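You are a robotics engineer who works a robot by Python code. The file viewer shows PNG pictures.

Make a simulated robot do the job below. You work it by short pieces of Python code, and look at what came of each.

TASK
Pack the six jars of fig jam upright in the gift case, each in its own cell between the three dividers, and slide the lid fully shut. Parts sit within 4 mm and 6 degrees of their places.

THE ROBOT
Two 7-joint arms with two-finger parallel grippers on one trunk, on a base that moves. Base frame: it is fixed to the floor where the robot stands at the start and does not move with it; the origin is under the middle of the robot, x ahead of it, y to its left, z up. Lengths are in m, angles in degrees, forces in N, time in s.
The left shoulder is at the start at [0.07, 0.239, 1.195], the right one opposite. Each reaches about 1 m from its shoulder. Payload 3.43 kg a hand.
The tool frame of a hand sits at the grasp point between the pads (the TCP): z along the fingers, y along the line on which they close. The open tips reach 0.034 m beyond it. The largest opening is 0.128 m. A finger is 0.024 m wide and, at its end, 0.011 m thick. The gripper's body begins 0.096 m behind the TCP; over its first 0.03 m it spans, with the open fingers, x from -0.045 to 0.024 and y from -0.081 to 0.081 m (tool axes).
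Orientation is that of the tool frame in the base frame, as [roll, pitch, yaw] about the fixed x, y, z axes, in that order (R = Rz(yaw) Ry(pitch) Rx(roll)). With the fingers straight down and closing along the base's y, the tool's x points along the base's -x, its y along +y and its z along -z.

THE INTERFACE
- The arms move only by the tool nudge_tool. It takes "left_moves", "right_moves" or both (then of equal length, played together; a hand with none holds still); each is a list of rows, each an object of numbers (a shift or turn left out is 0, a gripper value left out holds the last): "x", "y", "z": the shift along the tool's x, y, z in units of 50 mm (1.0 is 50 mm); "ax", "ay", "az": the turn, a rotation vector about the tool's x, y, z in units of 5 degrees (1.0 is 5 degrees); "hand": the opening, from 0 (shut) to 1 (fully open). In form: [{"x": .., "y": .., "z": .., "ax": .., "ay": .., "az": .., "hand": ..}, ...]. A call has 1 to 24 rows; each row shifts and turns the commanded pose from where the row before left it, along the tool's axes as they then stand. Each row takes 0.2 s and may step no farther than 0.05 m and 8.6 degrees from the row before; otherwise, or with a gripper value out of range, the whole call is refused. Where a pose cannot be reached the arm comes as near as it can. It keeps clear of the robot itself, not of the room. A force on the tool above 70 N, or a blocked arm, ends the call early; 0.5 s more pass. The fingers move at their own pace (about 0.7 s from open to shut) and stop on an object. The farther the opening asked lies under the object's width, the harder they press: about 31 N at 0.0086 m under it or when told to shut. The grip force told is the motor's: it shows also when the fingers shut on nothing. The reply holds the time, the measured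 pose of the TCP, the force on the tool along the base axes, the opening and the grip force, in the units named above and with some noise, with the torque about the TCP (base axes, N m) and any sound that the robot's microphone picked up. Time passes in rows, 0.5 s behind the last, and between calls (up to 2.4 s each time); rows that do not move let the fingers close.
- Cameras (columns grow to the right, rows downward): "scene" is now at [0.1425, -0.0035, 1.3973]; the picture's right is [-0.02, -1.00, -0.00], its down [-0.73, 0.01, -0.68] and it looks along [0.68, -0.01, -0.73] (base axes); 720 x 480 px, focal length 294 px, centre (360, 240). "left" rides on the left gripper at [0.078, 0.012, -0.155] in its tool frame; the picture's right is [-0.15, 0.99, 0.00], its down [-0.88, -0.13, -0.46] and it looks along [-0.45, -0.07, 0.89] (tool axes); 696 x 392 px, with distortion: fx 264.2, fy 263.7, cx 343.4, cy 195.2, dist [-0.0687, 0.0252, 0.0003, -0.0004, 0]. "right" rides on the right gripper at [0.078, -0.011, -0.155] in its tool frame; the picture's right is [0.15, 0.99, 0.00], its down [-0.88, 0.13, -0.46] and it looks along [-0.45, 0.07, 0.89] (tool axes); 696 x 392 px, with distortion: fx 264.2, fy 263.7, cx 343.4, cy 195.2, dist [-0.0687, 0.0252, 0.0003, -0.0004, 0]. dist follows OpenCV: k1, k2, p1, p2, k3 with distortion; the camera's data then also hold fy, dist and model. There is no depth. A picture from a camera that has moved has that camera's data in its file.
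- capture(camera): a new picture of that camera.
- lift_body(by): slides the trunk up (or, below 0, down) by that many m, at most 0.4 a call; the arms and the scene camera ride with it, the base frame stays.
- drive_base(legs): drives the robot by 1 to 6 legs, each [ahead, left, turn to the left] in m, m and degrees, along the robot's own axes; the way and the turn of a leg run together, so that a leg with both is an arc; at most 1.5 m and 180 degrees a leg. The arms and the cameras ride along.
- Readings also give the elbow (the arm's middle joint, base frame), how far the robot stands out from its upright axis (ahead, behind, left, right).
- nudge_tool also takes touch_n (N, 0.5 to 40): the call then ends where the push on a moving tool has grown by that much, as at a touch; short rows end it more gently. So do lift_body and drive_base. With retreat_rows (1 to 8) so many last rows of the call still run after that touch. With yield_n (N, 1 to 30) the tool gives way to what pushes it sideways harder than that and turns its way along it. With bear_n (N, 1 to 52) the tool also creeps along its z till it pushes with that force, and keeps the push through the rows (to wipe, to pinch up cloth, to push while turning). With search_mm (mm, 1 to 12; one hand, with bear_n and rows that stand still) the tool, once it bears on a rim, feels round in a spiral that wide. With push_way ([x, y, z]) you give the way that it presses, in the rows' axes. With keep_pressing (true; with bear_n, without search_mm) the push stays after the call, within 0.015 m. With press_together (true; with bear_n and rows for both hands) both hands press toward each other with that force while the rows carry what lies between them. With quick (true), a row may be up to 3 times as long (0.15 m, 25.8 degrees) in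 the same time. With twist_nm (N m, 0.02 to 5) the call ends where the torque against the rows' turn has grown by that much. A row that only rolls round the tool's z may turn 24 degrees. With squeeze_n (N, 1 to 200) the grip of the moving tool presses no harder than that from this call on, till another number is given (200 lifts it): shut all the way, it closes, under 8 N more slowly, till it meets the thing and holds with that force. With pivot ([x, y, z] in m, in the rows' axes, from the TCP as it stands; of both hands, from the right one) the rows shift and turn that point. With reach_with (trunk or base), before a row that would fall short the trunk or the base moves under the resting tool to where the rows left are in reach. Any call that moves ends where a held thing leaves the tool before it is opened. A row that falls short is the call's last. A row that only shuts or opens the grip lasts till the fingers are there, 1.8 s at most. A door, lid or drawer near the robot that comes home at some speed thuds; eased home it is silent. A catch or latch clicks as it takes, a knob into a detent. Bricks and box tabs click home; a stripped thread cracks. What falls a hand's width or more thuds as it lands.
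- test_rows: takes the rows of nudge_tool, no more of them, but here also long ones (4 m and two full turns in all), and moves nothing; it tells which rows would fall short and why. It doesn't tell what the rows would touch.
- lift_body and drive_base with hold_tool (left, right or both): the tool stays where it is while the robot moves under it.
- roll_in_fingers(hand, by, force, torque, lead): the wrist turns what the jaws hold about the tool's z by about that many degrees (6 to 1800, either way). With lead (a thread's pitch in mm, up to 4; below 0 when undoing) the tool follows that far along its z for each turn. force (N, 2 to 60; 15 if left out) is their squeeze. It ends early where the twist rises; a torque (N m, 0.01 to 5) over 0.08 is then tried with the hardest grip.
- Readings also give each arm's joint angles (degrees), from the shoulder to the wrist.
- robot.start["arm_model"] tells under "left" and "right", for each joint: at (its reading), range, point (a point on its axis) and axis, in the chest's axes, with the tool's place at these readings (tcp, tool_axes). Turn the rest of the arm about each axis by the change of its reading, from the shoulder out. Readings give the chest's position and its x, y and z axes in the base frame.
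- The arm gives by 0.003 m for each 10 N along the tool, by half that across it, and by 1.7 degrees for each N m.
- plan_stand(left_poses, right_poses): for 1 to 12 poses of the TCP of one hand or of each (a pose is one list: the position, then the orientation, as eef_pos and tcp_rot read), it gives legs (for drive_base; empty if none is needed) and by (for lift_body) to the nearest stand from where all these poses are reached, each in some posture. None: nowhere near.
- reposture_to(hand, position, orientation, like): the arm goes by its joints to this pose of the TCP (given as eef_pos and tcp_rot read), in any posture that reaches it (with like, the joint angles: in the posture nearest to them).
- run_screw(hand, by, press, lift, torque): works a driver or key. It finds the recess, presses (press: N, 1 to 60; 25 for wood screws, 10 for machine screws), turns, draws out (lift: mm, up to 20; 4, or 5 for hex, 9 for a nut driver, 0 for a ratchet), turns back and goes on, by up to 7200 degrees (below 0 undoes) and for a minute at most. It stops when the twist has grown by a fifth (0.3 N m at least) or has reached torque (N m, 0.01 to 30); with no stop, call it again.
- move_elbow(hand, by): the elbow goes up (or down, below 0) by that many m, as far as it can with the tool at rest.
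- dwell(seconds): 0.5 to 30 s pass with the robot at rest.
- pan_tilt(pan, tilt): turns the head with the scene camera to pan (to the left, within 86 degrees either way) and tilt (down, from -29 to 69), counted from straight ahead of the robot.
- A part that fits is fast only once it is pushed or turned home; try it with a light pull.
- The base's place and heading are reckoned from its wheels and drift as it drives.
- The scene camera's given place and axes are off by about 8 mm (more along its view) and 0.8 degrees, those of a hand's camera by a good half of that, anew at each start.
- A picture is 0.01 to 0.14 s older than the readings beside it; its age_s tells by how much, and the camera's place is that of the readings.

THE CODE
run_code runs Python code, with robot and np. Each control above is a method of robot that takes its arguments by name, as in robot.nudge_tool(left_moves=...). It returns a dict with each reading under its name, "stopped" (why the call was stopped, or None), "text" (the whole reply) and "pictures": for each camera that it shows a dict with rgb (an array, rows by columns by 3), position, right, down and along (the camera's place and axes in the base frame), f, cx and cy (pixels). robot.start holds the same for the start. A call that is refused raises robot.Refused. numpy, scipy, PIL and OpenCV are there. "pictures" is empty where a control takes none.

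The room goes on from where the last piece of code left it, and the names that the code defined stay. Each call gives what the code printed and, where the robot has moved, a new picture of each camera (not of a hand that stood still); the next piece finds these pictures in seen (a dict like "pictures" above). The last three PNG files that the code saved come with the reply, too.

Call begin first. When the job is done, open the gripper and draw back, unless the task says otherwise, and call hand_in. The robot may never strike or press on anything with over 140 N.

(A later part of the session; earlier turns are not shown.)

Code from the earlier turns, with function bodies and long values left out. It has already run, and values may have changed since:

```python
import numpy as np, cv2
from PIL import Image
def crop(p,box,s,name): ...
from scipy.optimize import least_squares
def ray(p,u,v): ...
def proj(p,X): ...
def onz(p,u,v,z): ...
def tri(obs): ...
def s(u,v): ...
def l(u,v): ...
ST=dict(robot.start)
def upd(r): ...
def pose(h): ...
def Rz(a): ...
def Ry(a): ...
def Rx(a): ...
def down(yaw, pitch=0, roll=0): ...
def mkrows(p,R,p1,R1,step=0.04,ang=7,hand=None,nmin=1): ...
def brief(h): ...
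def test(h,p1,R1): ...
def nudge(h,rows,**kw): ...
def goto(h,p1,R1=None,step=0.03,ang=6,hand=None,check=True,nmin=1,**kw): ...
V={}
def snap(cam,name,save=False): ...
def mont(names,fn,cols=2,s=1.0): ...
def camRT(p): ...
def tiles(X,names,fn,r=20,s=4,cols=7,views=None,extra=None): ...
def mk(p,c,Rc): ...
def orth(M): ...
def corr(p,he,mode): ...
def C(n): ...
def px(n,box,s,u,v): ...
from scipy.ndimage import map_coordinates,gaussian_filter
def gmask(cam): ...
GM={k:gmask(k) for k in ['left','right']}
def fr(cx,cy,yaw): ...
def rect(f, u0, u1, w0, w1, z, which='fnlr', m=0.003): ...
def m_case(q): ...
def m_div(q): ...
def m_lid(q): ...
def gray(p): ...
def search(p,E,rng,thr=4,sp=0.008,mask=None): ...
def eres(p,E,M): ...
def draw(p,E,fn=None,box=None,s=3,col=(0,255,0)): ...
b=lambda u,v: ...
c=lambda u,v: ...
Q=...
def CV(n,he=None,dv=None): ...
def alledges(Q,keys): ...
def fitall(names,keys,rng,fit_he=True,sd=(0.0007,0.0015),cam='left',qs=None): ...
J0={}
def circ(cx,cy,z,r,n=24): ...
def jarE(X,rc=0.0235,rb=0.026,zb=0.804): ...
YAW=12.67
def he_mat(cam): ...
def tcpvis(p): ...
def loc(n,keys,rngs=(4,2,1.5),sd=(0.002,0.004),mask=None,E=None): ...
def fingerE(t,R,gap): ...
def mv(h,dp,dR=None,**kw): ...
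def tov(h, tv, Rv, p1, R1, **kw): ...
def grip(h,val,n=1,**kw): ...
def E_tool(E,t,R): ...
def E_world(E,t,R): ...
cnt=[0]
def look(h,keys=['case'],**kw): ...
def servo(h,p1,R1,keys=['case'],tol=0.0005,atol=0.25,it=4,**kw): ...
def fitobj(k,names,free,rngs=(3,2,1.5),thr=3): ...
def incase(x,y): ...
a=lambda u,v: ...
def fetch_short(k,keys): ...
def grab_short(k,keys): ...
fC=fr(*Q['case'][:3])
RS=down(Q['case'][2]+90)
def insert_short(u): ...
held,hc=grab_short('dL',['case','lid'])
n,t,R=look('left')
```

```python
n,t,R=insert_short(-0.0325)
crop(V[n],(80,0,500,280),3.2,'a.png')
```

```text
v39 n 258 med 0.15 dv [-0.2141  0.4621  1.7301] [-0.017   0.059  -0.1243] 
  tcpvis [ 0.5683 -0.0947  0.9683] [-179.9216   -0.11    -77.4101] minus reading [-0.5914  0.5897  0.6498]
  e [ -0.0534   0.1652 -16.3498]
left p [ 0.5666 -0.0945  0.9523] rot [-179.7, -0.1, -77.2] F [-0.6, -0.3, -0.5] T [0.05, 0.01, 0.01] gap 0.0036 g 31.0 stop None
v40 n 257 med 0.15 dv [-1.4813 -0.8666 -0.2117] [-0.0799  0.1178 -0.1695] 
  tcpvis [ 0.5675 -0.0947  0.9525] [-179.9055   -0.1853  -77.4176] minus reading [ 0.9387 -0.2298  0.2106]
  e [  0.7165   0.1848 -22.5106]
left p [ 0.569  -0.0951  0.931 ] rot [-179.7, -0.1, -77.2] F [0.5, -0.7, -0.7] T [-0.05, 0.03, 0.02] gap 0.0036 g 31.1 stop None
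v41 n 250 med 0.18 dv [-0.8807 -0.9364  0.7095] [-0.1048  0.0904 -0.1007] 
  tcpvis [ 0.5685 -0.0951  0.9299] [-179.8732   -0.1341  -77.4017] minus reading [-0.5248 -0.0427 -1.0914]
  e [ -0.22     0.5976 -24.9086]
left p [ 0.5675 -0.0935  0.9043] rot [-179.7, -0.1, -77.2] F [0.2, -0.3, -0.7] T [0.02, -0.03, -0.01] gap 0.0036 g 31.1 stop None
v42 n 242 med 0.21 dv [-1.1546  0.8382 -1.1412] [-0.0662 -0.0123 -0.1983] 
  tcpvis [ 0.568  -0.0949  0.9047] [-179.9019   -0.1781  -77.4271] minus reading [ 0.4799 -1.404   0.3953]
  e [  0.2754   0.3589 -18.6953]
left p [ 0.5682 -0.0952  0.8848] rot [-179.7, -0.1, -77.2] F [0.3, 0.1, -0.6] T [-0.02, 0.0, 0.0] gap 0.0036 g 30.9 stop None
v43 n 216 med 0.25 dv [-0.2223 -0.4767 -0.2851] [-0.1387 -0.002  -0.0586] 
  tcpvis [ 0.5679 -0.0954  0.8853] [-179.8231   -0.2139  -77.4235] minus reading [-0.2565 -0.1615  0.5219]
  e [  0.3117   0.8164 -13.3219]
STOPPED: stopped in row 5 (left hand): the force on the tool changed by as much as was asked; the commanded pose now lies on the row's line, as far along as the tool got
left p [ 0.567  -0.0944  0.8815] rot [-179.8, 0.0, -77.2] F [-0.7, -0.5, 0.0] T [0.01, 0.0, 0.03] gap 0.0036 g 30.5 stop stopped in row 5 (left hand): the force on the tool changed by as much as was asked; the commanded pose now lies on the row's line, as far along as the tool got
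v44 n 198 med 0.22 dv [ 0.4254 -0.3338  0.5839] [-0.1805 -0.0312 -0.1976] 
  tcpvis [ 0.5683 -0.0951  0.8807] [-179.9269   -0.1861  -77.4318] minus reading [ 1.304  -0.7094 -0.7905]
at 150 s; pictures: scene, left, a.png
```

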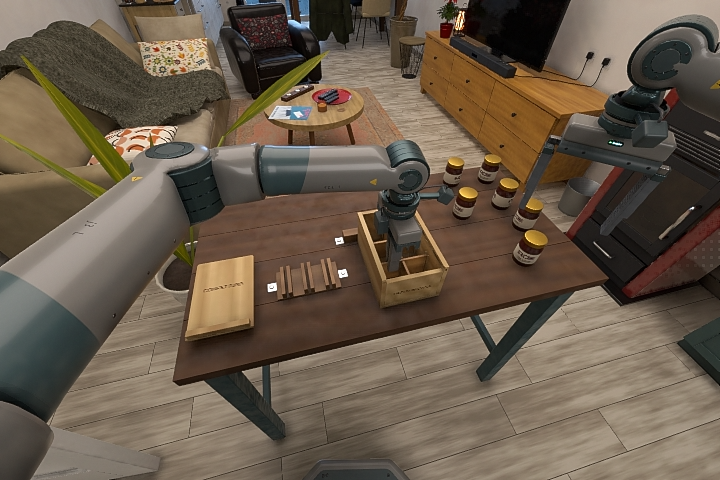

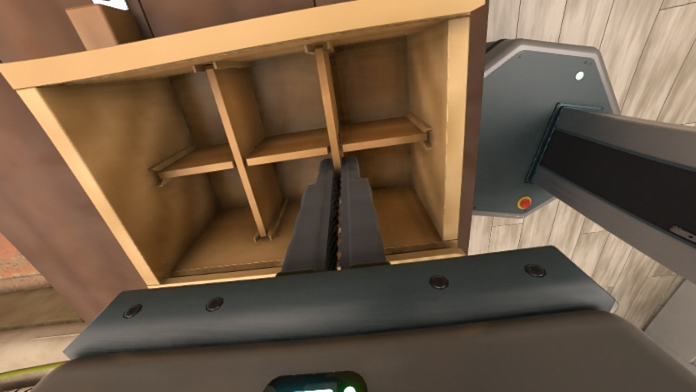

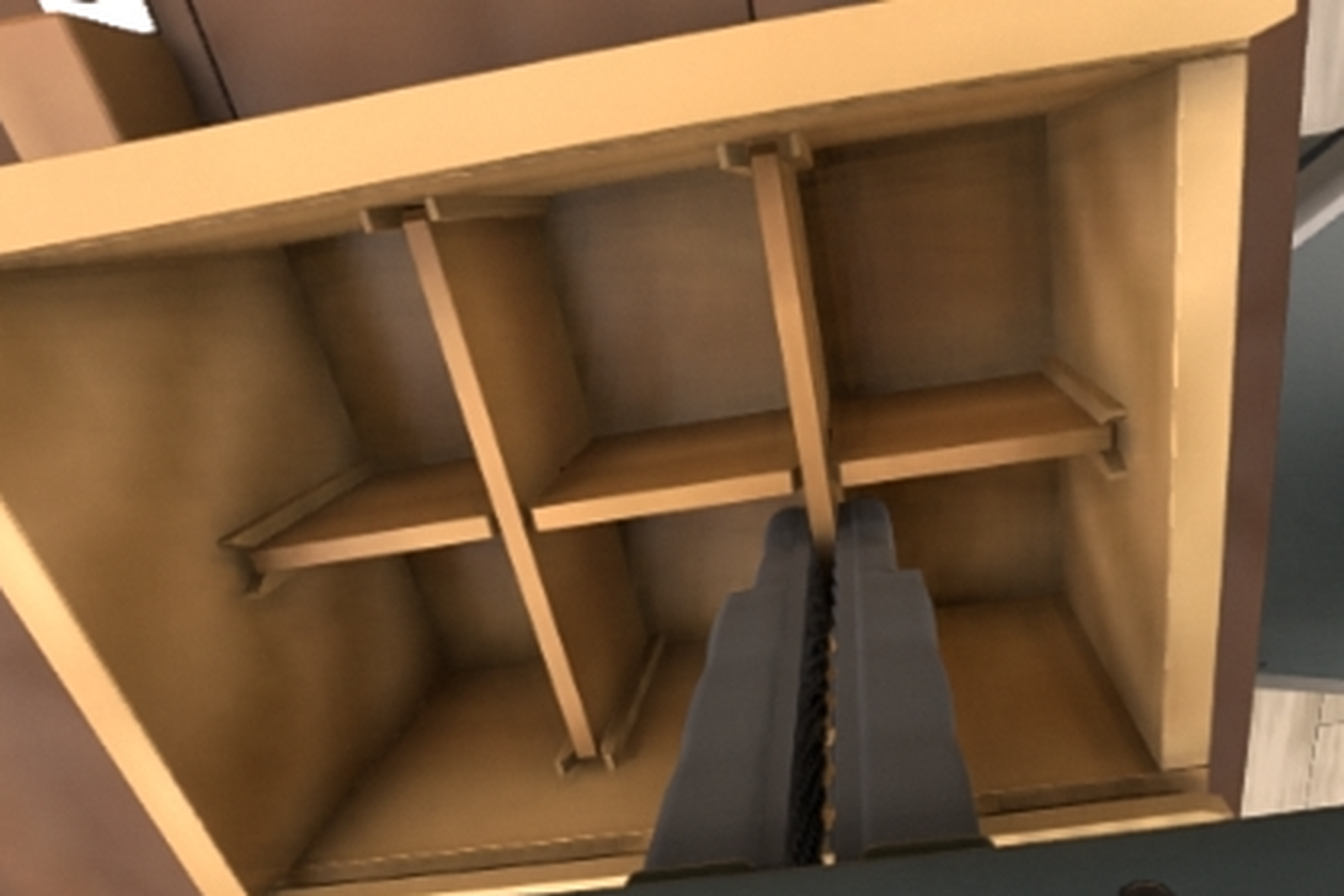

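```python
grip('left',0.2);brief('left')
mv('left',[0,0,0.12],step=0.02);brief('left')
names=[]
for pp,RR in [(fC(0,0.02,1.0),RS),(fC(0.02,0.02,1.0),down(YAW+45)),(fC(0.04,0.0,1.0),down(YAW,-8))]:
    goto('left',pp,RR,hand=1.0,ang=7);n,t,R=look('left');names.append(n)
Q['dR']=np.array([*fC(0.0325,0,0)[:2],YAW+90,0.1225,0.0051,0.868]);Q['dL']=np.array([*fC(-0.0325,0,0)[:2],YAW+90,0.1225,0.0051,0.868])
for k in ['dM','dR','dL']:
    fitobj(k,names,[0,1,2,5]);print('   in case',incase(*Q[k][:2])*1000)
draw(CV(names[0]),alledges(Q,['case','dM','dR','dL']),'a.png',(170,0,500,240),4)
goto('left',[0.50,0.25,1.05],down(YAW));brief('left')
```

```text
left p [ 0.567  -0.0942  0.8814] rot [-179.8, 0.0, -77.2] F [1.0, -0.5, -0.2] T [0.0, -0.03, 0.0] gap 0.0259 g 0.0 stop None
left p [ 0.5674 -0.0944  1.0017] rot [-179.8, 0.0, -77.2] F [-0.4, 0.2, 0.3] T [0.01, 0.02, 0.01] gap 0.0259 g 0.1 stop None
v45 n 209 med 0.10 dv [-0.5221 -1.1475 -0.2224] [ 0.031   0.0247 -0.1268] 
  tcpvis [ 0.6029 -0.0918  0.9993] [179.6743  -0.1698 -77.3787] minus reading [ 0.3175 -1.3244 -0.5601]
v46 n 207 med 0.08 dv [-1.0282 -0.3233 -0.8512] [-0.0296  0.032  -0.0124] 
  tcpvis [ 0.6201 -0.089   0.9988] [ 179.6679   -0.1304 -122.2783] minus reading [ 0.4709 -1.2617 -1.134 ]
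v47 n 216 med 0.09 dv [-0.2292  0.2611  0.053 ] [ 0.0157 -0.0015 -0.1023] 
  tcpvis [ 0.645  -0.1033  0.9995] [ 179.7428   -7.9382 -167.3709] minus reading [-0.1962 -0.4312  0.9088]
dM [ 0.6064 -0.111  12.85    0.1871  0.0051  0.869 ] n 256 med 0.08
   in case [ 1.1333 -0.0862]
dR [  0.6373  -0.1049 102.2464   0.1225   0.0051   0.8689] n 180 med 0.12
   in case [32.573  -0.9662]
dL [  0.5732  -0.1171 102.4707   0.1225   0.0051   0.8674] n 182 med 0.14
   in case [-32.6571   1.2117]
left p [0.4999 0.2508 1.0472] rot [-179.7, 0.1, -167.6] F [0.3, -0.5, -0.1] T [-0.04, -0.03, -0.01] gap 0.1277 g 0.1 stop None
at 160 s; pictures: scene, left, a.png
```

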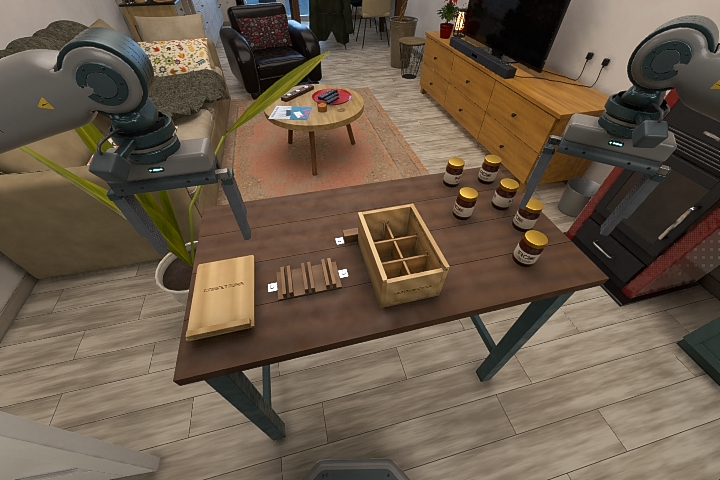

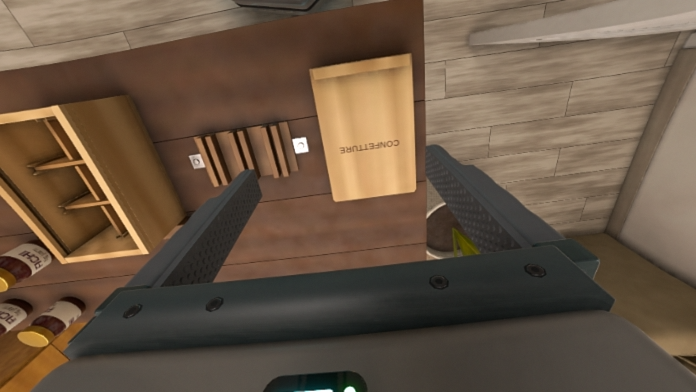

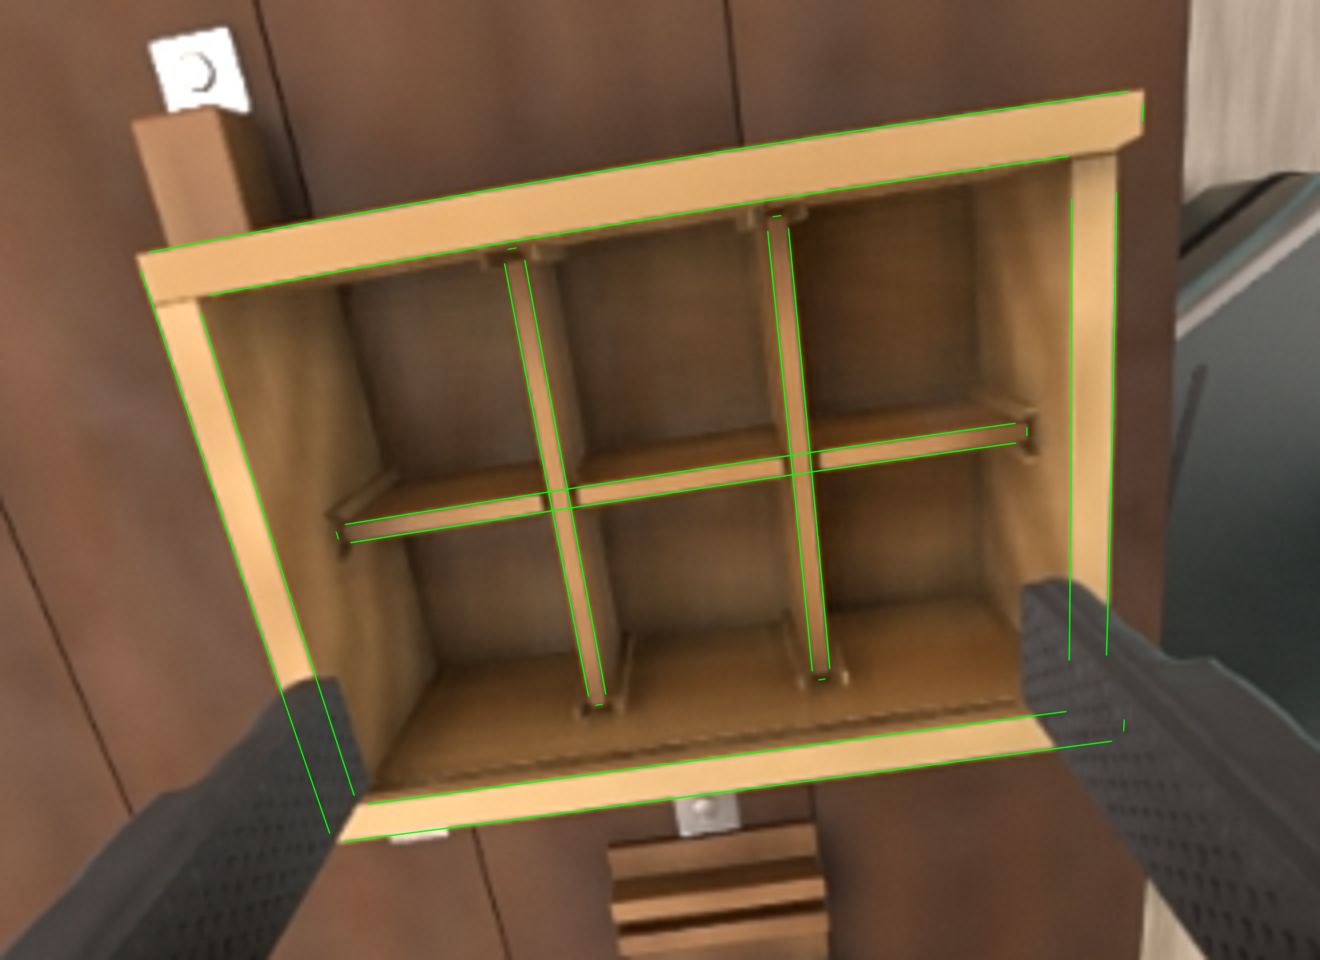

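```python
def gold(p):
    if 'gold' not in p:
        r=p['rgb'].astype(float);p['gold']=gaussian_filter(np.minimum((r[...,0]+r[...,1])/2-r[...,2],75),0.6)
    return p['gold']
AN=np.linspace(0,2*np.pi,120,endpoint=False)
def cylpts(x,y,z,r,h,ch=0.001):
    return np.vstack([np.c_[x+rr*np.cos(AN),y+rr*np.sin(AN),np.full(len(AN),zz)] for rr,zz in [(r-ch,z),(r,z-ch),(r,z-h)]])
NRM=np.c_[np.cos(np.linspace(0,2*np.pi,48,endpoint=False)),np.sin(np.linspace(0,2*np.pi,48,endpoint=False))]
def capsearch(p,q,rng,mask='std',thr=7):
    uv=proj(p,cylpts(*q));g=gold(p);out=[];m=GM.get(p['cam']) if isinstance(mask,str) else mask
    ss=np.arange(-rng,rng+.01,.25)
    for nn in NRM:
        x=uv[np.argmax(uv@nn)]
        if not(4<x[0]<g.shape[1]-5 and 4<x[1]<g.shape[0]-5):continue
        if m is not None and not m[int(x[1]),int(x[0])]:continue
        pts=x+ss[:,None]*nn
        d=map_coordinates(g,(pts-.5*nn).T[::-1],order=1)-map_coordinates(g,(pts+.5*nn).T[::-1],order=1)
        i=np.argmax(d)
        if d[i]<thr or i==0 or i==len(ss)-1:continue
        k=(d>0.7*d[i])&(abs(ss-ss[i])<1.1);s0=(ss[k]*(d[k]-.7*d[i])).sum()/(d[k]-.7*d[i]).sum()
        out.append((*(x+s0*nn),*nn))
    return np.array(out).reshape(-1,4)
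def capres(p,q,M):
    if len(M)==0:return np.zeros(0)
    uv=proj(p,cylpts(*q));return (uv@M[:,2:].T).max(0)-(M[:,:2]*M[:,2:]).sum(1)
def fitcap(q,ps,free,rngs=(6,3,2),**kw):
    q=np.array(q,float)
    for rng in rngs:
        Ms=[capsearch(p,q,rng,**kw) for p in ps];q0=q.copy()
        def res(x):
            qq=q0.copy();qq[free]=x;r=np.concatenate([capres(p,qq,M) for p,M in zip(ps,Ms)])/.5
            return np.r_[np.sign(r)*np.sqrt(2*np.log1p(r*r/2)),(x-q0[free])/0.01]
        q[free]=least_squares(res,q0[free],x_scale=0.001).x
    r=np.concatenate([capres(p,q,M) for p,M in zip(ps,Ms)])
    return q,len(r),float(np.median(abs(r))) if len(r) else None
def CVg(n):gold(V[n]);return CV(n)
JQ={}
for k,ns in dict(A=['R1','R2','R3','R5','R6'],B=['R2','R3','R5','R6'],C=['R1','R2','R5','R6'],D=['R2','R6'],E=['R5','R2'],F=['R5']).items():
    JQ[k],a_,b_=fitcap([*J0[k][:2],0.885,0.025,0.012],[CVg(n) for n in ns],[0,1,2,3,4] if k in 'ABC' else [0,1]);print(k,JQ[k],a_,b_)
ims=[]
for n,k in [('R3','A'),('R3','B'),('R5','A'),('R5','C'),('R5','E'),('R6','B'),('R6','A'),('R2','A')]:
    p=CV(n);q=JQ[k];u,v=proj(p,q[:3]-[0,0,.035])[0].astype(int)
    ims.append(draw(p,circ(*q[:4])+circ(q[0],q[1],q[2]-q[4],q[3])+circ(q[0],q[1],0.835,0.027),None,(u-43,v-43,u+44,v+44),4))
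Image.fromarray(np.vstack([np.hstack(ims[:4]),np.hstack(ims[4:])])).save('a.png')
crop(V['H1'],(0,90,230,300),5,'b.png')
```

```text
A [ 0.623  -0.4428  0.8858  0.0256  0.0014] 209 0.4007355923318876
B [ 0.746  -0.4872  0.888   0.0255  0.002 ] 174 0.36467384537674263
C [ 0.7994 -0.3282  0.8846  0.0261  0.0018] 151 0.19159073592066989
D [ 0.8401 -0.4593  0.885   0.025   0.012 ] 62 0.6796177040175788
E [ 0.961  -0.3328  0.885   0.025   0.012 ] 53 0.5104221428248934
F [ 0.9733 -0.4546  0.885   0.025   0.012 ] 29 0.20342001350593364
at 160 s; pictures: a.png, b.png
```

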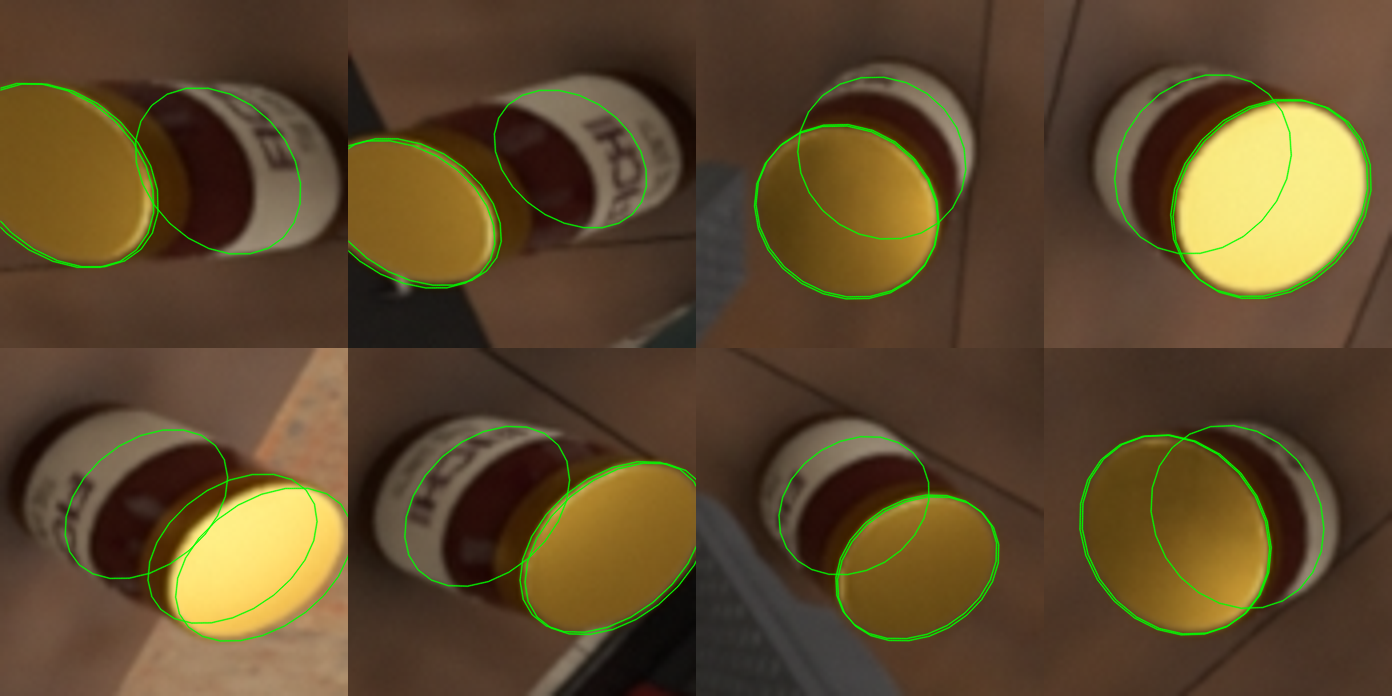

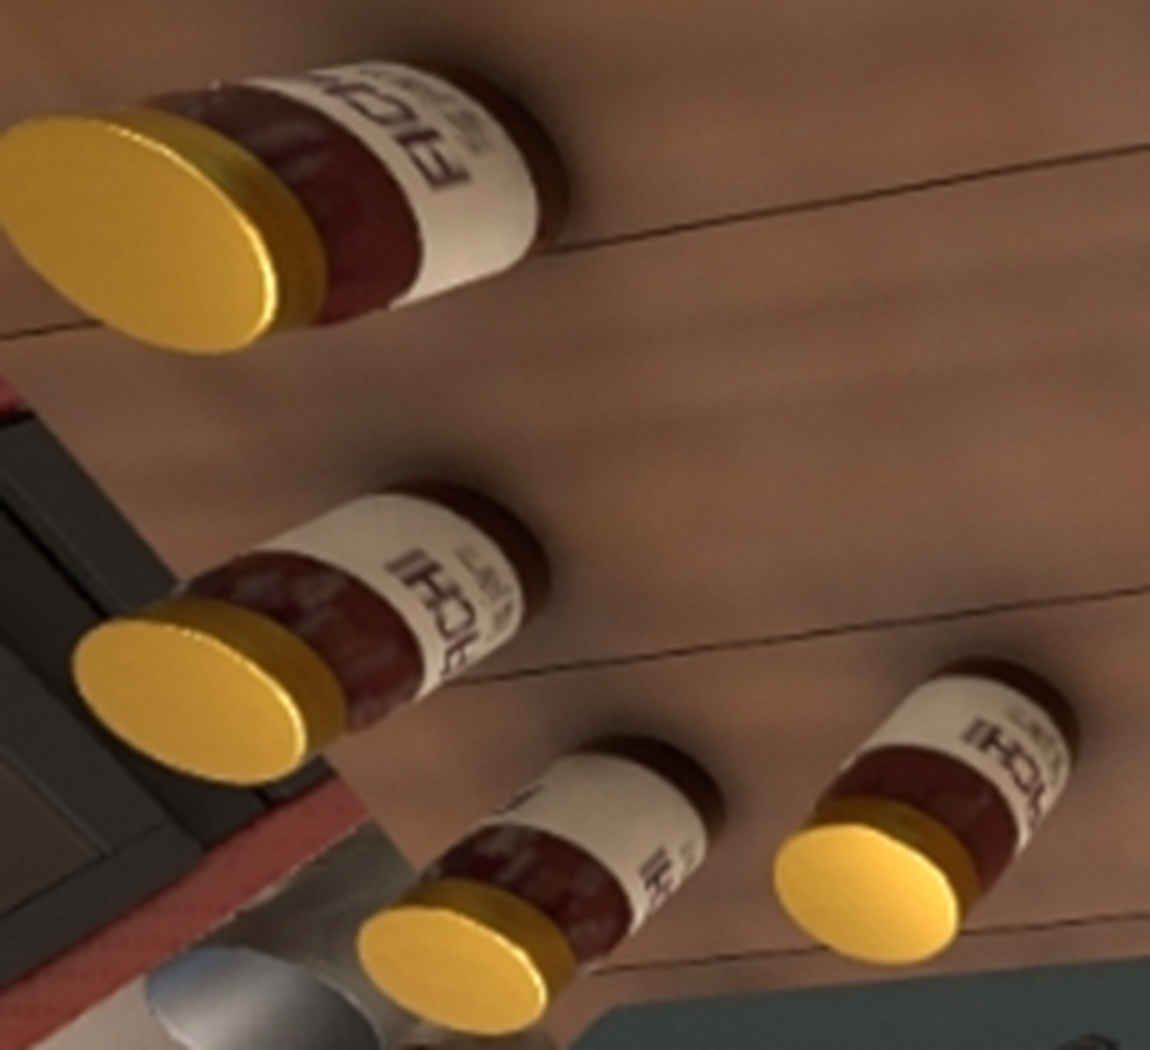

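```python
p=CV('H1');g=gray(p)
def side_r(p,q,zs=np.linspace(0.817,0.84,12)):
    c=p['position'][:2];d=q[:2]-c;D=np.linalg.norm(d);d/=D;nrm=np.array([-d[1],d[0]]);out=[]
    b=gaussian_filter(p['rgb'][...,2].astype(float),0.5)
    for s_ in (1,-1):
        rs=np.arange(0.023,0.034,0.0001);prof=np.zeros(len(rs))
        for z in zs:
            al=np.arcsin(rs/D);X=np.c_[q[:2]+rs[:,None]*(s_*np.cos(al)[:,None]*nrm-np.sin(al)[:,None]*d),np.full(len(rs),z)]
            prof+=map_coordinates(b,proj(p,X).T[::-1],order=3)
        out.append(rs[np.argmin(np.gradient(prof))])
    return out,np.mean(out)
for n in ['H1','v2','L4']:
    for k in 'ABCD':print(n,k,side_r(CV(n),JQ[k]))
for n,k in [('R3','A'),('R3','B'),('R6','B'),('R6','D'),('R5','E')]:print(n,k,side_r(CV(n),JQ[k]))
E=[]
for k in 'ABCD':
    q=JQ[k];E+=circ(q[0],q[1],0.886,0.0255)+circ(q[0],q[1],0.874,0.0255)+circ(q[0],q[1],0.806,0.028)
draw(CV('H1'),E,'a.png',(0,90,230,300),5)
```

```text
H1 A ([np.float64(0.02639999999999998), np.float64(0.028399999999999967)], np.float64(0.027399999999999973))
H1 B ([np.float64(0.02619999999999998), np.float64(0.028399999999999967)], np.float64(0.027299999999999974))
H1 C ([np.float64(0.02619999999999998), np.float64(0.028799999999999965)], np.float64(0.027499999999999972))
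H1 D ([np.float64(0.02629999999999998), np.float64(0.024999999999999988)], np.float64(0.025649999999999985))
v2 A ([np.float64(0.02649999999999998), np.float64(0.028299999999999968)], np.float64(0.027399999999999973))
v2 B ([np.float64(0.02639999999999998), np.float64(0.028299999999999968)], np.float64(0.02734999999999997))
v2 C ([np.float64(0.02629999999999998), np.float64(0.028699999999999965)], np.float64(0.027499999999999972))
v2 D ([np.float64(0.02649999999999998), np.float64(0.02469999999999999)], np.float64(0.025599999999999984))
L4 A ([np.float64(0.026699999999999977), np.float64(0.02779999999999997)], np.float64(0.027249999999999976))
L4 B ([np.float64(0.026799999999999977), np.float64(0.02779999999999997)], np.float64(0.027299999999999974))
L4 C ([np.float64(0.02629999999999998), np.float64(0.028799999999999965)], np.float64(0.02754999999999997))
L4 D ([np.float64(0.02649999999999998), np.float64(0.02799999999999997)], np.float64(0.027249999999999976))
R3 A ([np.float64(0.026599999999999978), np.float64(0.028299999999999968)], np.float64(0.027449999999999974))
R3 B ([np.float64(0.026599999999999978), np.float64(0.028399999999999967)], np.float64(0.027499999999999972))
R6 B ([np.float64(0.027499999999999972), np.float64(0.027399999999999973)], np.float64(0.027449999999999974))
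R6 D ([np.float64(0.027399999999999973), np.float64(0.02769999999999997)], np.float64(0.02754999999999997))
R5 E ([np.float64(0.027599999999999972), np.float64(0.030799999999999952)], np.float64(0.029199999999999962))
at 160 s; pictures: a.png
```

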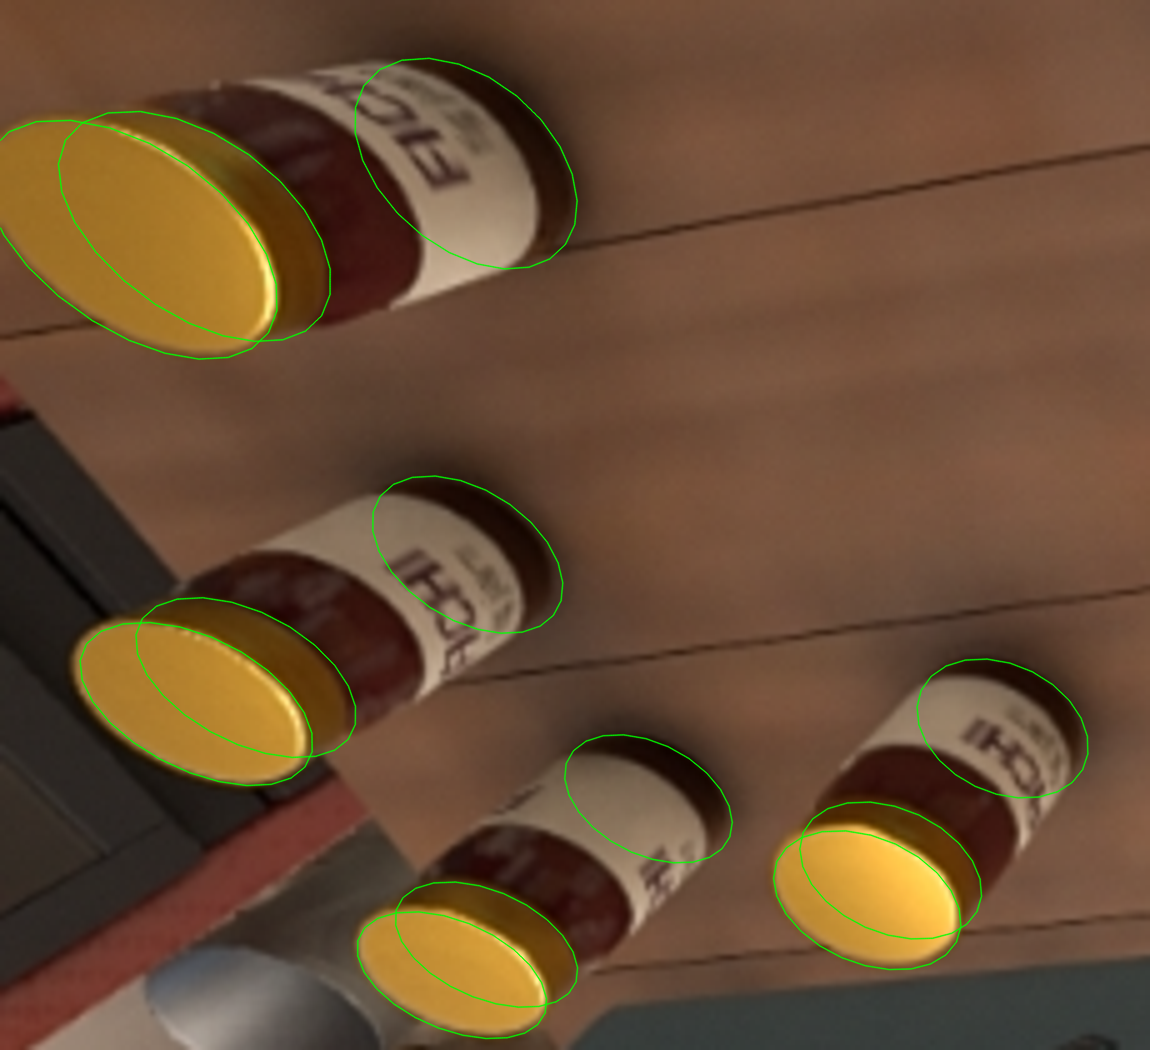

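```python
def clear(th,d,ou,ow,gap,nb):
    # corner cell, walls at +30,+30; mm
    x=np.array([np.cos(np.radians(th)),np.sin(np.radians(th))]);y=np.array([-x[1],x[0]]);c=np.array([-ou,-ow]);pts=[]
    for s_ in(1,-1):
        for a_ in np.linspace(-12,12,25):
            for b_ in np.linspace(0,11,12):pts.append(c+(a_-d)*x+s_*(gap/2+b_)*y)
    pts=np.array(pts)
    return round(30-pts.max(),1),[round(np.linalg.norm(pts-n_,axis=1).min()-25,1) for n_ in nb]
for d in (5,6,7,8):
    for o in (0.5,1.5):
        print(d,o,clear(45,d,o,o,49,[(0,-65+o),(0,-65)]),clear(45,d,o,o,53.5,[(0,-65+o),(0,-65)]))
for k in 'ABCDEF':
    for y_ in (-32,-77,-122):
        p_,R_=pose('right')
        rows=mkrows(p_,R_,[*JQ[k][:2],1.03],down(y_),1,170)+mkrows(np.array([*JQ[k][:2],1.03]),down(y_),[*JQ[k][:2],0.905],down(y_),1,170)
        print(k,y_,robot.test_rows(right_moves=rows)['text'][:260])
```

```text
5 0.5 (np.float64(0.4), [np.float64(4.7), np.float64(5.1)]) (np.float64(-1.1), [np.float64(4.0), np.float64(4.4)])
5 1.5 (np.float64(1.4), [np.float64(2.4), np.float64(3.8)]) (np.float64(-0.1), [np.float64(1.8), np.float64(3.1)])
6 0.5 (np.float64(1.2), [np.float64(3.7), np.float64(4.2)]) (np.float64(-0.4), [np.float64(3.0), np.float64(3.5)])
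6 1.5 (np.float64(2.2), [np.float64(1.5), np.float64(2.9)]) (np.float64(0.6), [np.float64(0.8), np.float64(2.1)])
7 0.5 (np.float64(1.9), [np.float64(2.8), np.float64(3.3)]) (np.float64(0.3), [np.float64(2.1), np.float64(2.5)])
7 1.5 (np.float64(2.9), [np.float64(0.6), np.float64(2.0)]) (np.float64(1.3), [np.float64(-0.2), np.float64(1.2)])
8 0.5 (np.float64(2.6), [np.float64(1.9), np.float64(2.3)]) (np.float64(1.0), [np.float64(1.1), np.float64(1.6)])
8 1.5 (np.float64(3.6), [np.float64(-0.4), np.float64(1.0)]) (np.float64(2.0), [np.float64(-1.1), np.float64(0.2)])
A -32 every row is in reach
A -77 every row is in reach
A -122 every row is in reach
B -32 every row is in reach
B -77 every row is in reach
B -122 every row is in reach
C -32 every row is in reach
C -77 every row is in reach
C -122 every row is in reach
D -32 right hand would fall short: row 1, 2 (row 1: the arm is stretched; short by 0.032 m and 0.0 degrees; no clear posture reaches the last pose from here; it does with the base 0.1 m ahead and 0.0 to the left; it does with the tool turned by [7.0, -29.0, 0.0] deg
D -77 right hand would fall short: row 1, 2 (row 1: the arm is stretched; short by 0.032 m and 5.0 degrees; no clear posture reaches the last pose from here; it does with the base 0.1 m ahead and 0.0 to the left; it does with the tool turned by [7.0, -29.0, 0.0] deg
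D -122 right hand would fall short: row 1, 2 (row 1: the arm is stretched; short by 0.034 m and 10.0 degrees; no clear posture reaches the last pose from here; it does with the base 0.1 m ahead and 0.0 to the left; it does with the tool turned by [7.0, -29.0, 0.0] de
E -32 right hand would fall short: row 1, 2 (row 1: the arm is stretched; short by 0.134 m and 0.0 degrees; no clear posture reaches the last pose from here; it does with the base 0.2 m ahead and 0.0 to the left; with reach_with the robot looks for a place from whic
E -77 right hand would fall short: row 1, 2 (row 1: the arm is stretched; short by 0.135 m and 14.0 degrees; no clear posture reaches the last pose from here; it does with the base 0.2 m ahead and 0.0 to the left; with reach_with the robot looks for a place from whi
E -122 right hand would fall short: row 1, 2 (row 1: the arm is stretched; short by 0.135 m and 29.0 degrees; no clear posture reaches the last pose from here; it does with the base 0.2 m ahead and 0.0 to the left; with reach_with the robot looks for a place from whi
F -32 right hand would fall short: row 1, 2 (row 1: the arm is stretched; short by 0.161 m and 0.0 degrees; no clear posture reaches the last pose from here; it does with the base 0.3 m ahead and 0.0 to the left; with reach_with the robot looks for a place from whic
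F -77 right hand would fall short: row 1, 2 (row 1: the arm is stretched; short by 0.162 m and 17.0 degrees; no clear posture reaches the last pose from here; it does with the base 0.3 m ahead and 0.0 to the left; with reach_with the robot looks for a place from whi
F -122 right hand would fall short: row 1, 2 (row 1: the arm is stretched; short by 0.163 m and 35.0 degrees; no clear posture reaches the last pose from here; it does with the base 0.3 m ahead and 0.0 to the left; with reach_with the robot looks for a place from whi
at 160 s; pictures: scene
```

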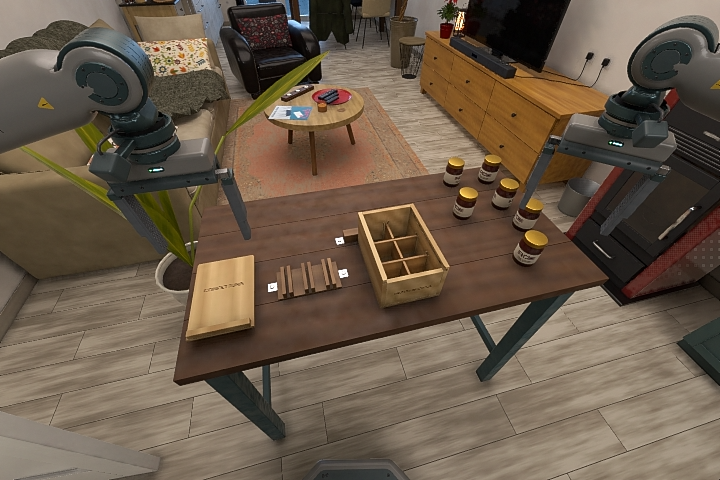

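```python
def fmask(p,gap):
    cam=p['cam'];m=np.ones((392,696),np.uint8);t,R=tcpvis(p)
    body={'left':[(0,392),(20,392),(62,350),(112,283),(220,274),(478,246),(580,236),(604,258),(620,305),(696,365),(696,392)],
          'right':[(0,365),(70,300),(60,285),(100,238),(205,246),(455,276),(548,286),(565,345),(625,392),(0,392)]}[cam]
    cv2.fillPoly(m,[np.array(body,np.int32)],0)
    for s_ in(1,-1):
        for z0,z1,th in[(0.0,0.035,0.012),(-0.096,0.001,0.018)]:
            X=np.array([t+R@[x,s_*(gap/2+y),z] for x in(-.013,.013) for y in(-0.0005,th) for z in(z0,z1)])
            cv2.fillConvexPoly(m,cv2.convexHull(np.round(proj(p,X)).astype(np.int32)),0)
    return cv2.erode(m,np.ones((3,3),np.uint8))
CAPZ=0.886
def seejar(k,z=None,free=[0,1],fn=None):
    cnt[0]+=1;n='v%d'%cnt[0];snap('right',n);p=CVg(n);t,R=tcpvis(p)
    q0=[JQ[k][0],JQ[k][1],CAPZ if z is None else z,0.0255,0.0015]
    q,a_,b_=fitcap(q0,[p],free,rngs=(10,6,3,2),mask=fmask(p,ST['right_finger_gap']))
    JQ[k]=q;c=R.T@(q[:3]-t)
    print(n,k,q,a_,'%.2f'%b_,'in tool',c*1000)
    if fn:draw(p,circ(*q[:4])+fingerE(t,R,ST['right_finger_gap']),fn,(220,50,460,250),4)
    return n,t,R,c
def approach(k,yaw,d):
    RR=down(yaw);tg=lambda z:np.array([*JQ[k][:2],z])-RR@[d,0,0]
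    goto('right',tg(1.0),RR,hand=0.6,ang=7)
    goto('right',tg(0.95),RR,step=0.02)
    n,t,R,c=seejar(k)
    tov('right',t,R,tg(0.93),RR,step=0.01,touch_n=5)
    n,t,R,c=seejar(k)
    tov('right',t,R,tg(CAPZ+0.0238),RR,step=0.005,touch_n=4);brief('right')
    for i in range(4):
        n,t,R,c=seejar(k,fn='a.png')
        e=tg(CAPZ+0.0238)-t
        if ST['stopped'] or (abs(c[0]-d)<0.0006 and abs(c[1])<0.001 and abs(e[2])<0.001) or i==3:break
        mv('right',e*0.8,touch_n=4)
    return n,t,R,c
YA=YAW-45;YB=YAW-135
n,t,R,c=approach('A',YB,0.007)
```

```text
v48 A [ 0.6243 -0.442   0.886   0.0255  0.0015] 45 0.21 in tool [ 5.9076 -0.4103 64.5364]
Traceback (most recent call last):
  File "code35", line 36, in <module>
    n,t,R,c=approach('A',YB,0.007)
            ~~~~~~~~^^^^^^^^^^^^^^
  File "code35", line 27, in approach
    n,t,R,c=seejar(k)
            ~~~~~~^^^
  File "code35", line 18, in seejar
    print(n,k,q,a_,'%.2f'%b_,'in tool',c*1000)
                   ~~~~~~^~~
TypeError: must be real number, not NoneType
at 166 s; pictures: scene, right
```

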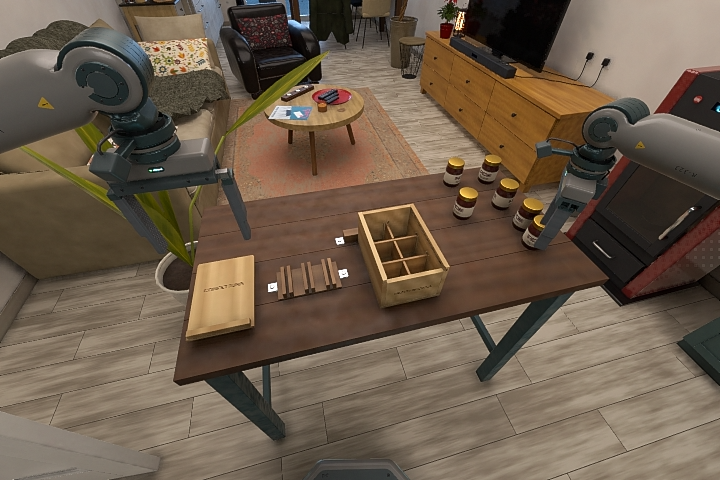

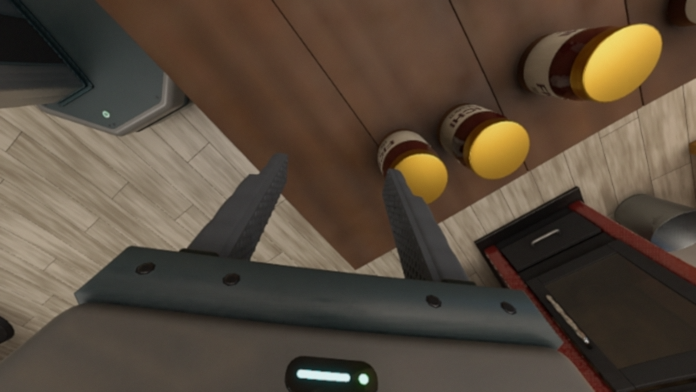

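```python
brief('right');print(ST['text'])
for n in ['v48','v49']:
    print(n,V[n]['tcp'][0],V[n]['position'],tcpvis(CV(n))[0])
print(JQ)
mont(['v48','v49'],'m.png')
crop(seen['scene'],(430,120,630,290),6,'a.png')
```

```text
right p [ 0.6184 -0.449   0.9295] rot [179.7, 0.3, 57.6] F [-0.8, -0.1, -0.9] T [0.01, 0.02, -0.01] gap 0.0768 g 0.0 stop None
taken
v48 [ 0.6194 -0.4476  0.9508] [ 0.6525 -0.3764  1.1064] [ 0.6212 -0.4474  0.9505]
v49 [ 0.6184 -0.449   0.9295] [ 0.6493 -0.3757  1.0847] [ 0.6178 -0.4484  0.9297]
{'A': array([ 0.6243, -0.442 ,  0.886 ,  0.0255,  0.0015]), 'B': array([ 0.746 , -0.4872,  0.888 ,  0.0255,  0.002 ]), 'C': array([ 0.7994, -0.3282,  0.8846,  0.0261,  0.0018]), 'D': array([ 0.8401, -0.4593,  0.885 ,  0.025 ,  0.012 ]), 'E': array([ 0.961 , -0.3328,  0.885 ,  0.025 ,  0.012 ]), 'F': array([ 0.9733, -0.4546,  0.885 ,  0.025 ,  0.012 ])}
at 166 s; pictures: m.png, a.png
```

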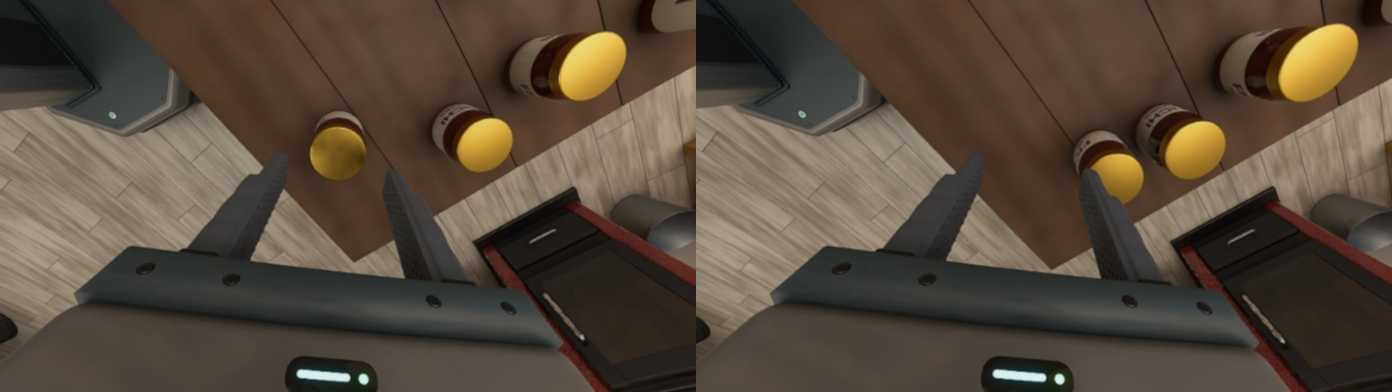

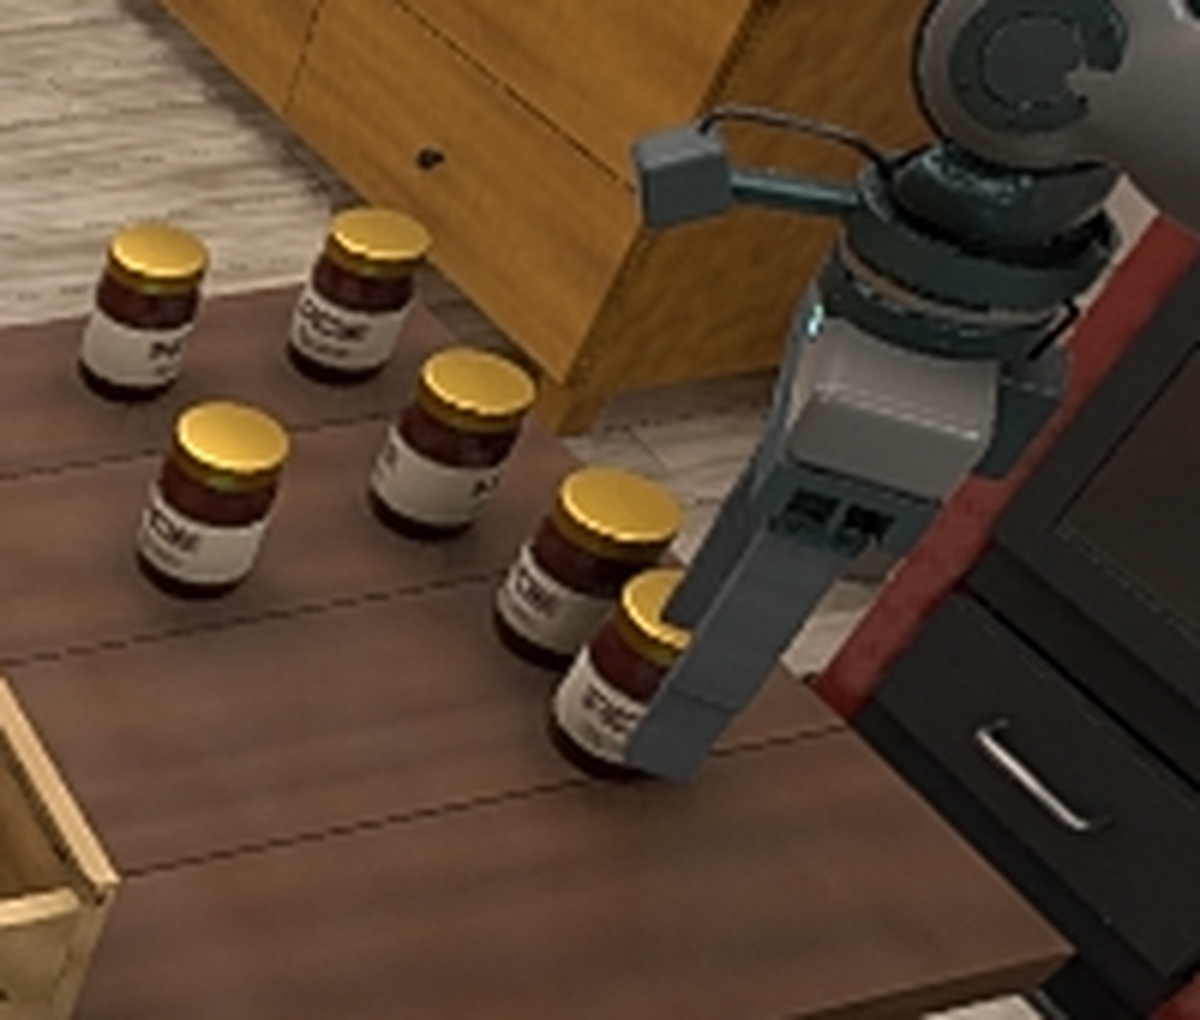

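```python
print(onz(CV('v49'),422,177,CAPZ),onz(CV('v49'),498,150,CAPZ),onz(CV('v48'),485,145,CAPZ))
mv('right',[0,0,0.05],step=0.015,touch_n=5);brief('right')
JQ['A'][:2]=onz(CV('v49'),422,177,CAPZ)[:2]
goto('right',[JQ['A'][0],JQ['A'][1],0.99],down(YA),ang=7)
n,t,R,c=seejar('A',fn='a.png')
for k in 'BCD':
    print(k,fitcap([*JQ[k][:2],CAPZ,0.0255,0.0015],[CVg(n)],[0,1],mask=fmask(CV(n),0.077)))
```

```text
[ 0.6811 -0.4851  0.886 ] [ 0.7459 -0.4875  0.886 ] [ 0.7481 -0.4875  0.886 ]
right p [ 0.6195 -0.4491  0.9793] rot [179.6, 0.3, 57.6] F [0.2, 0.0, -0.9] T [0.0, 0.0, -0.01] gap 0.0768 g 0.0 stop None
v50 A [ 0.6778 -0.4881  0.886   0.0255  0.0015] 48 0.35 in tool [  0.1199  -2.5426 104.4123]
B (array([ 0.747 , -0.4897,  0.886 ,  0.0255,  0.0015]), 41, 0.6763817407191937)
C (array([ 0.7986, -0.3288,  0.886 ,  0.0255,  0.0015]), 48, 0.43752262033996914)
D (array([ 0.8402, -0.4601,  0.886 ,  0.0255,  0.0015]), 13, 0.08785265573999368)
at 172 s; pictures: scene, right, a.png
```

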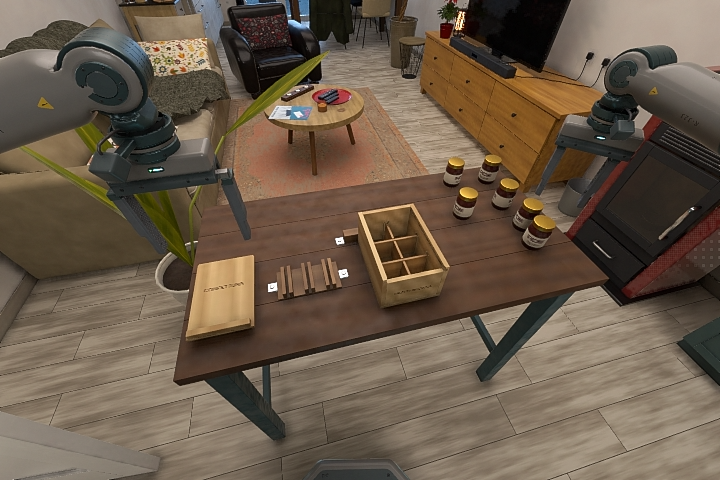

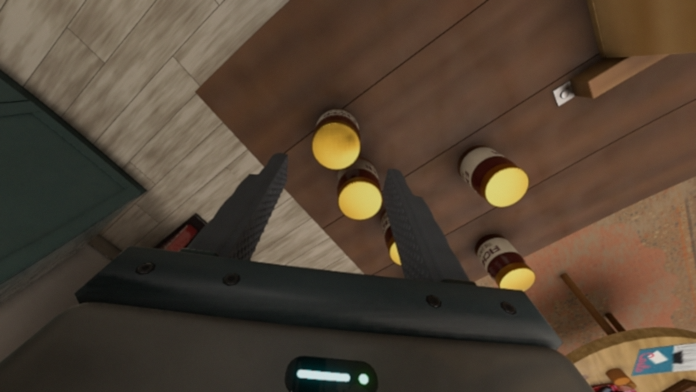

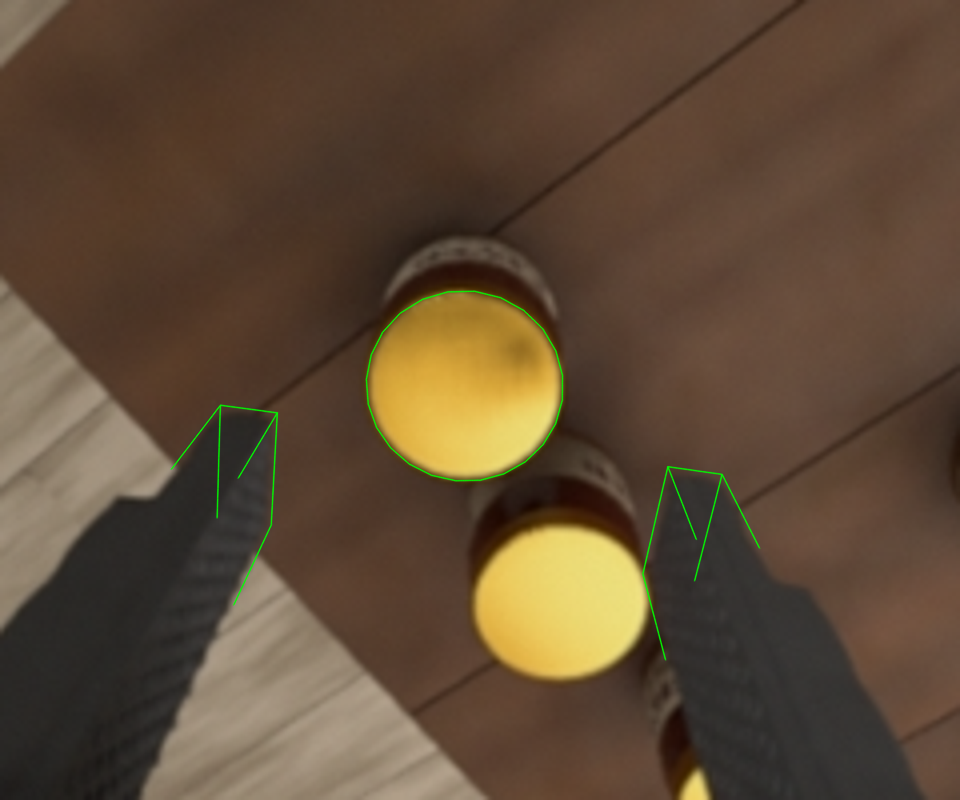

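```python
def seejar(k,z=None,free=[0,1],fn=None,maxshift=0.007,rngs=(10,6,3,2)):
    cnt[0]+=1;n='v%d'%cnt[0];snap('right',n);p=CVg(n);t,R=tcpvis(p)
    q0=np.array([JQ[k][0],JQ[k][1],CAPZ if z is None else z,0.0255,0.0015])
    q,a_,b_=fitcap(q0,[p],free,rngs=rngs,mask=fmask(p,ST['right_finger_gap']))
    c=R.T@(q[:3]-t)
    print(n,k,q[:3],a_,b_ and round(b_,2),'in tool',c*1000)
    if fn:draw(p,circ(*q[:4])+fingerE(t,R,ST['right_finger_gap']),fn,(220,50,460,250),4)
    assert a_>=18 and b_<0.9 and np.linalg.norm(q[:2]-q0[:2])<maxshift,'jar not where expected'
    JQ[k]=q
    return n,t,R,c
n,t,R,c=approach('A',-10,0.007)
```

```text
v51 A [ 0.6789 -0.4892  0.886 ] 48 0.17 in tool [ 5.634   0.4872 64.173 ]
v52 A [ 0.6794 -0.4882  0.886 ] 48 0.16 in tool [ 6.9521  0.2412 43.5193]
right p [ 0.6858 -0.4894  0.9108] rot [-180.0, 0.3, 170.0] F [0.7, -1.1, -1.1] T [-0.01, 0.03, -0.02] gap 0.0768 g 0.1 stop None
v53 A [ 0.6781 -0.4867  0.886 ] 47 0.23 in tool [ 7.3096  0.792  23.6136]
at 177 s; pictures: scene, right, a.png
```

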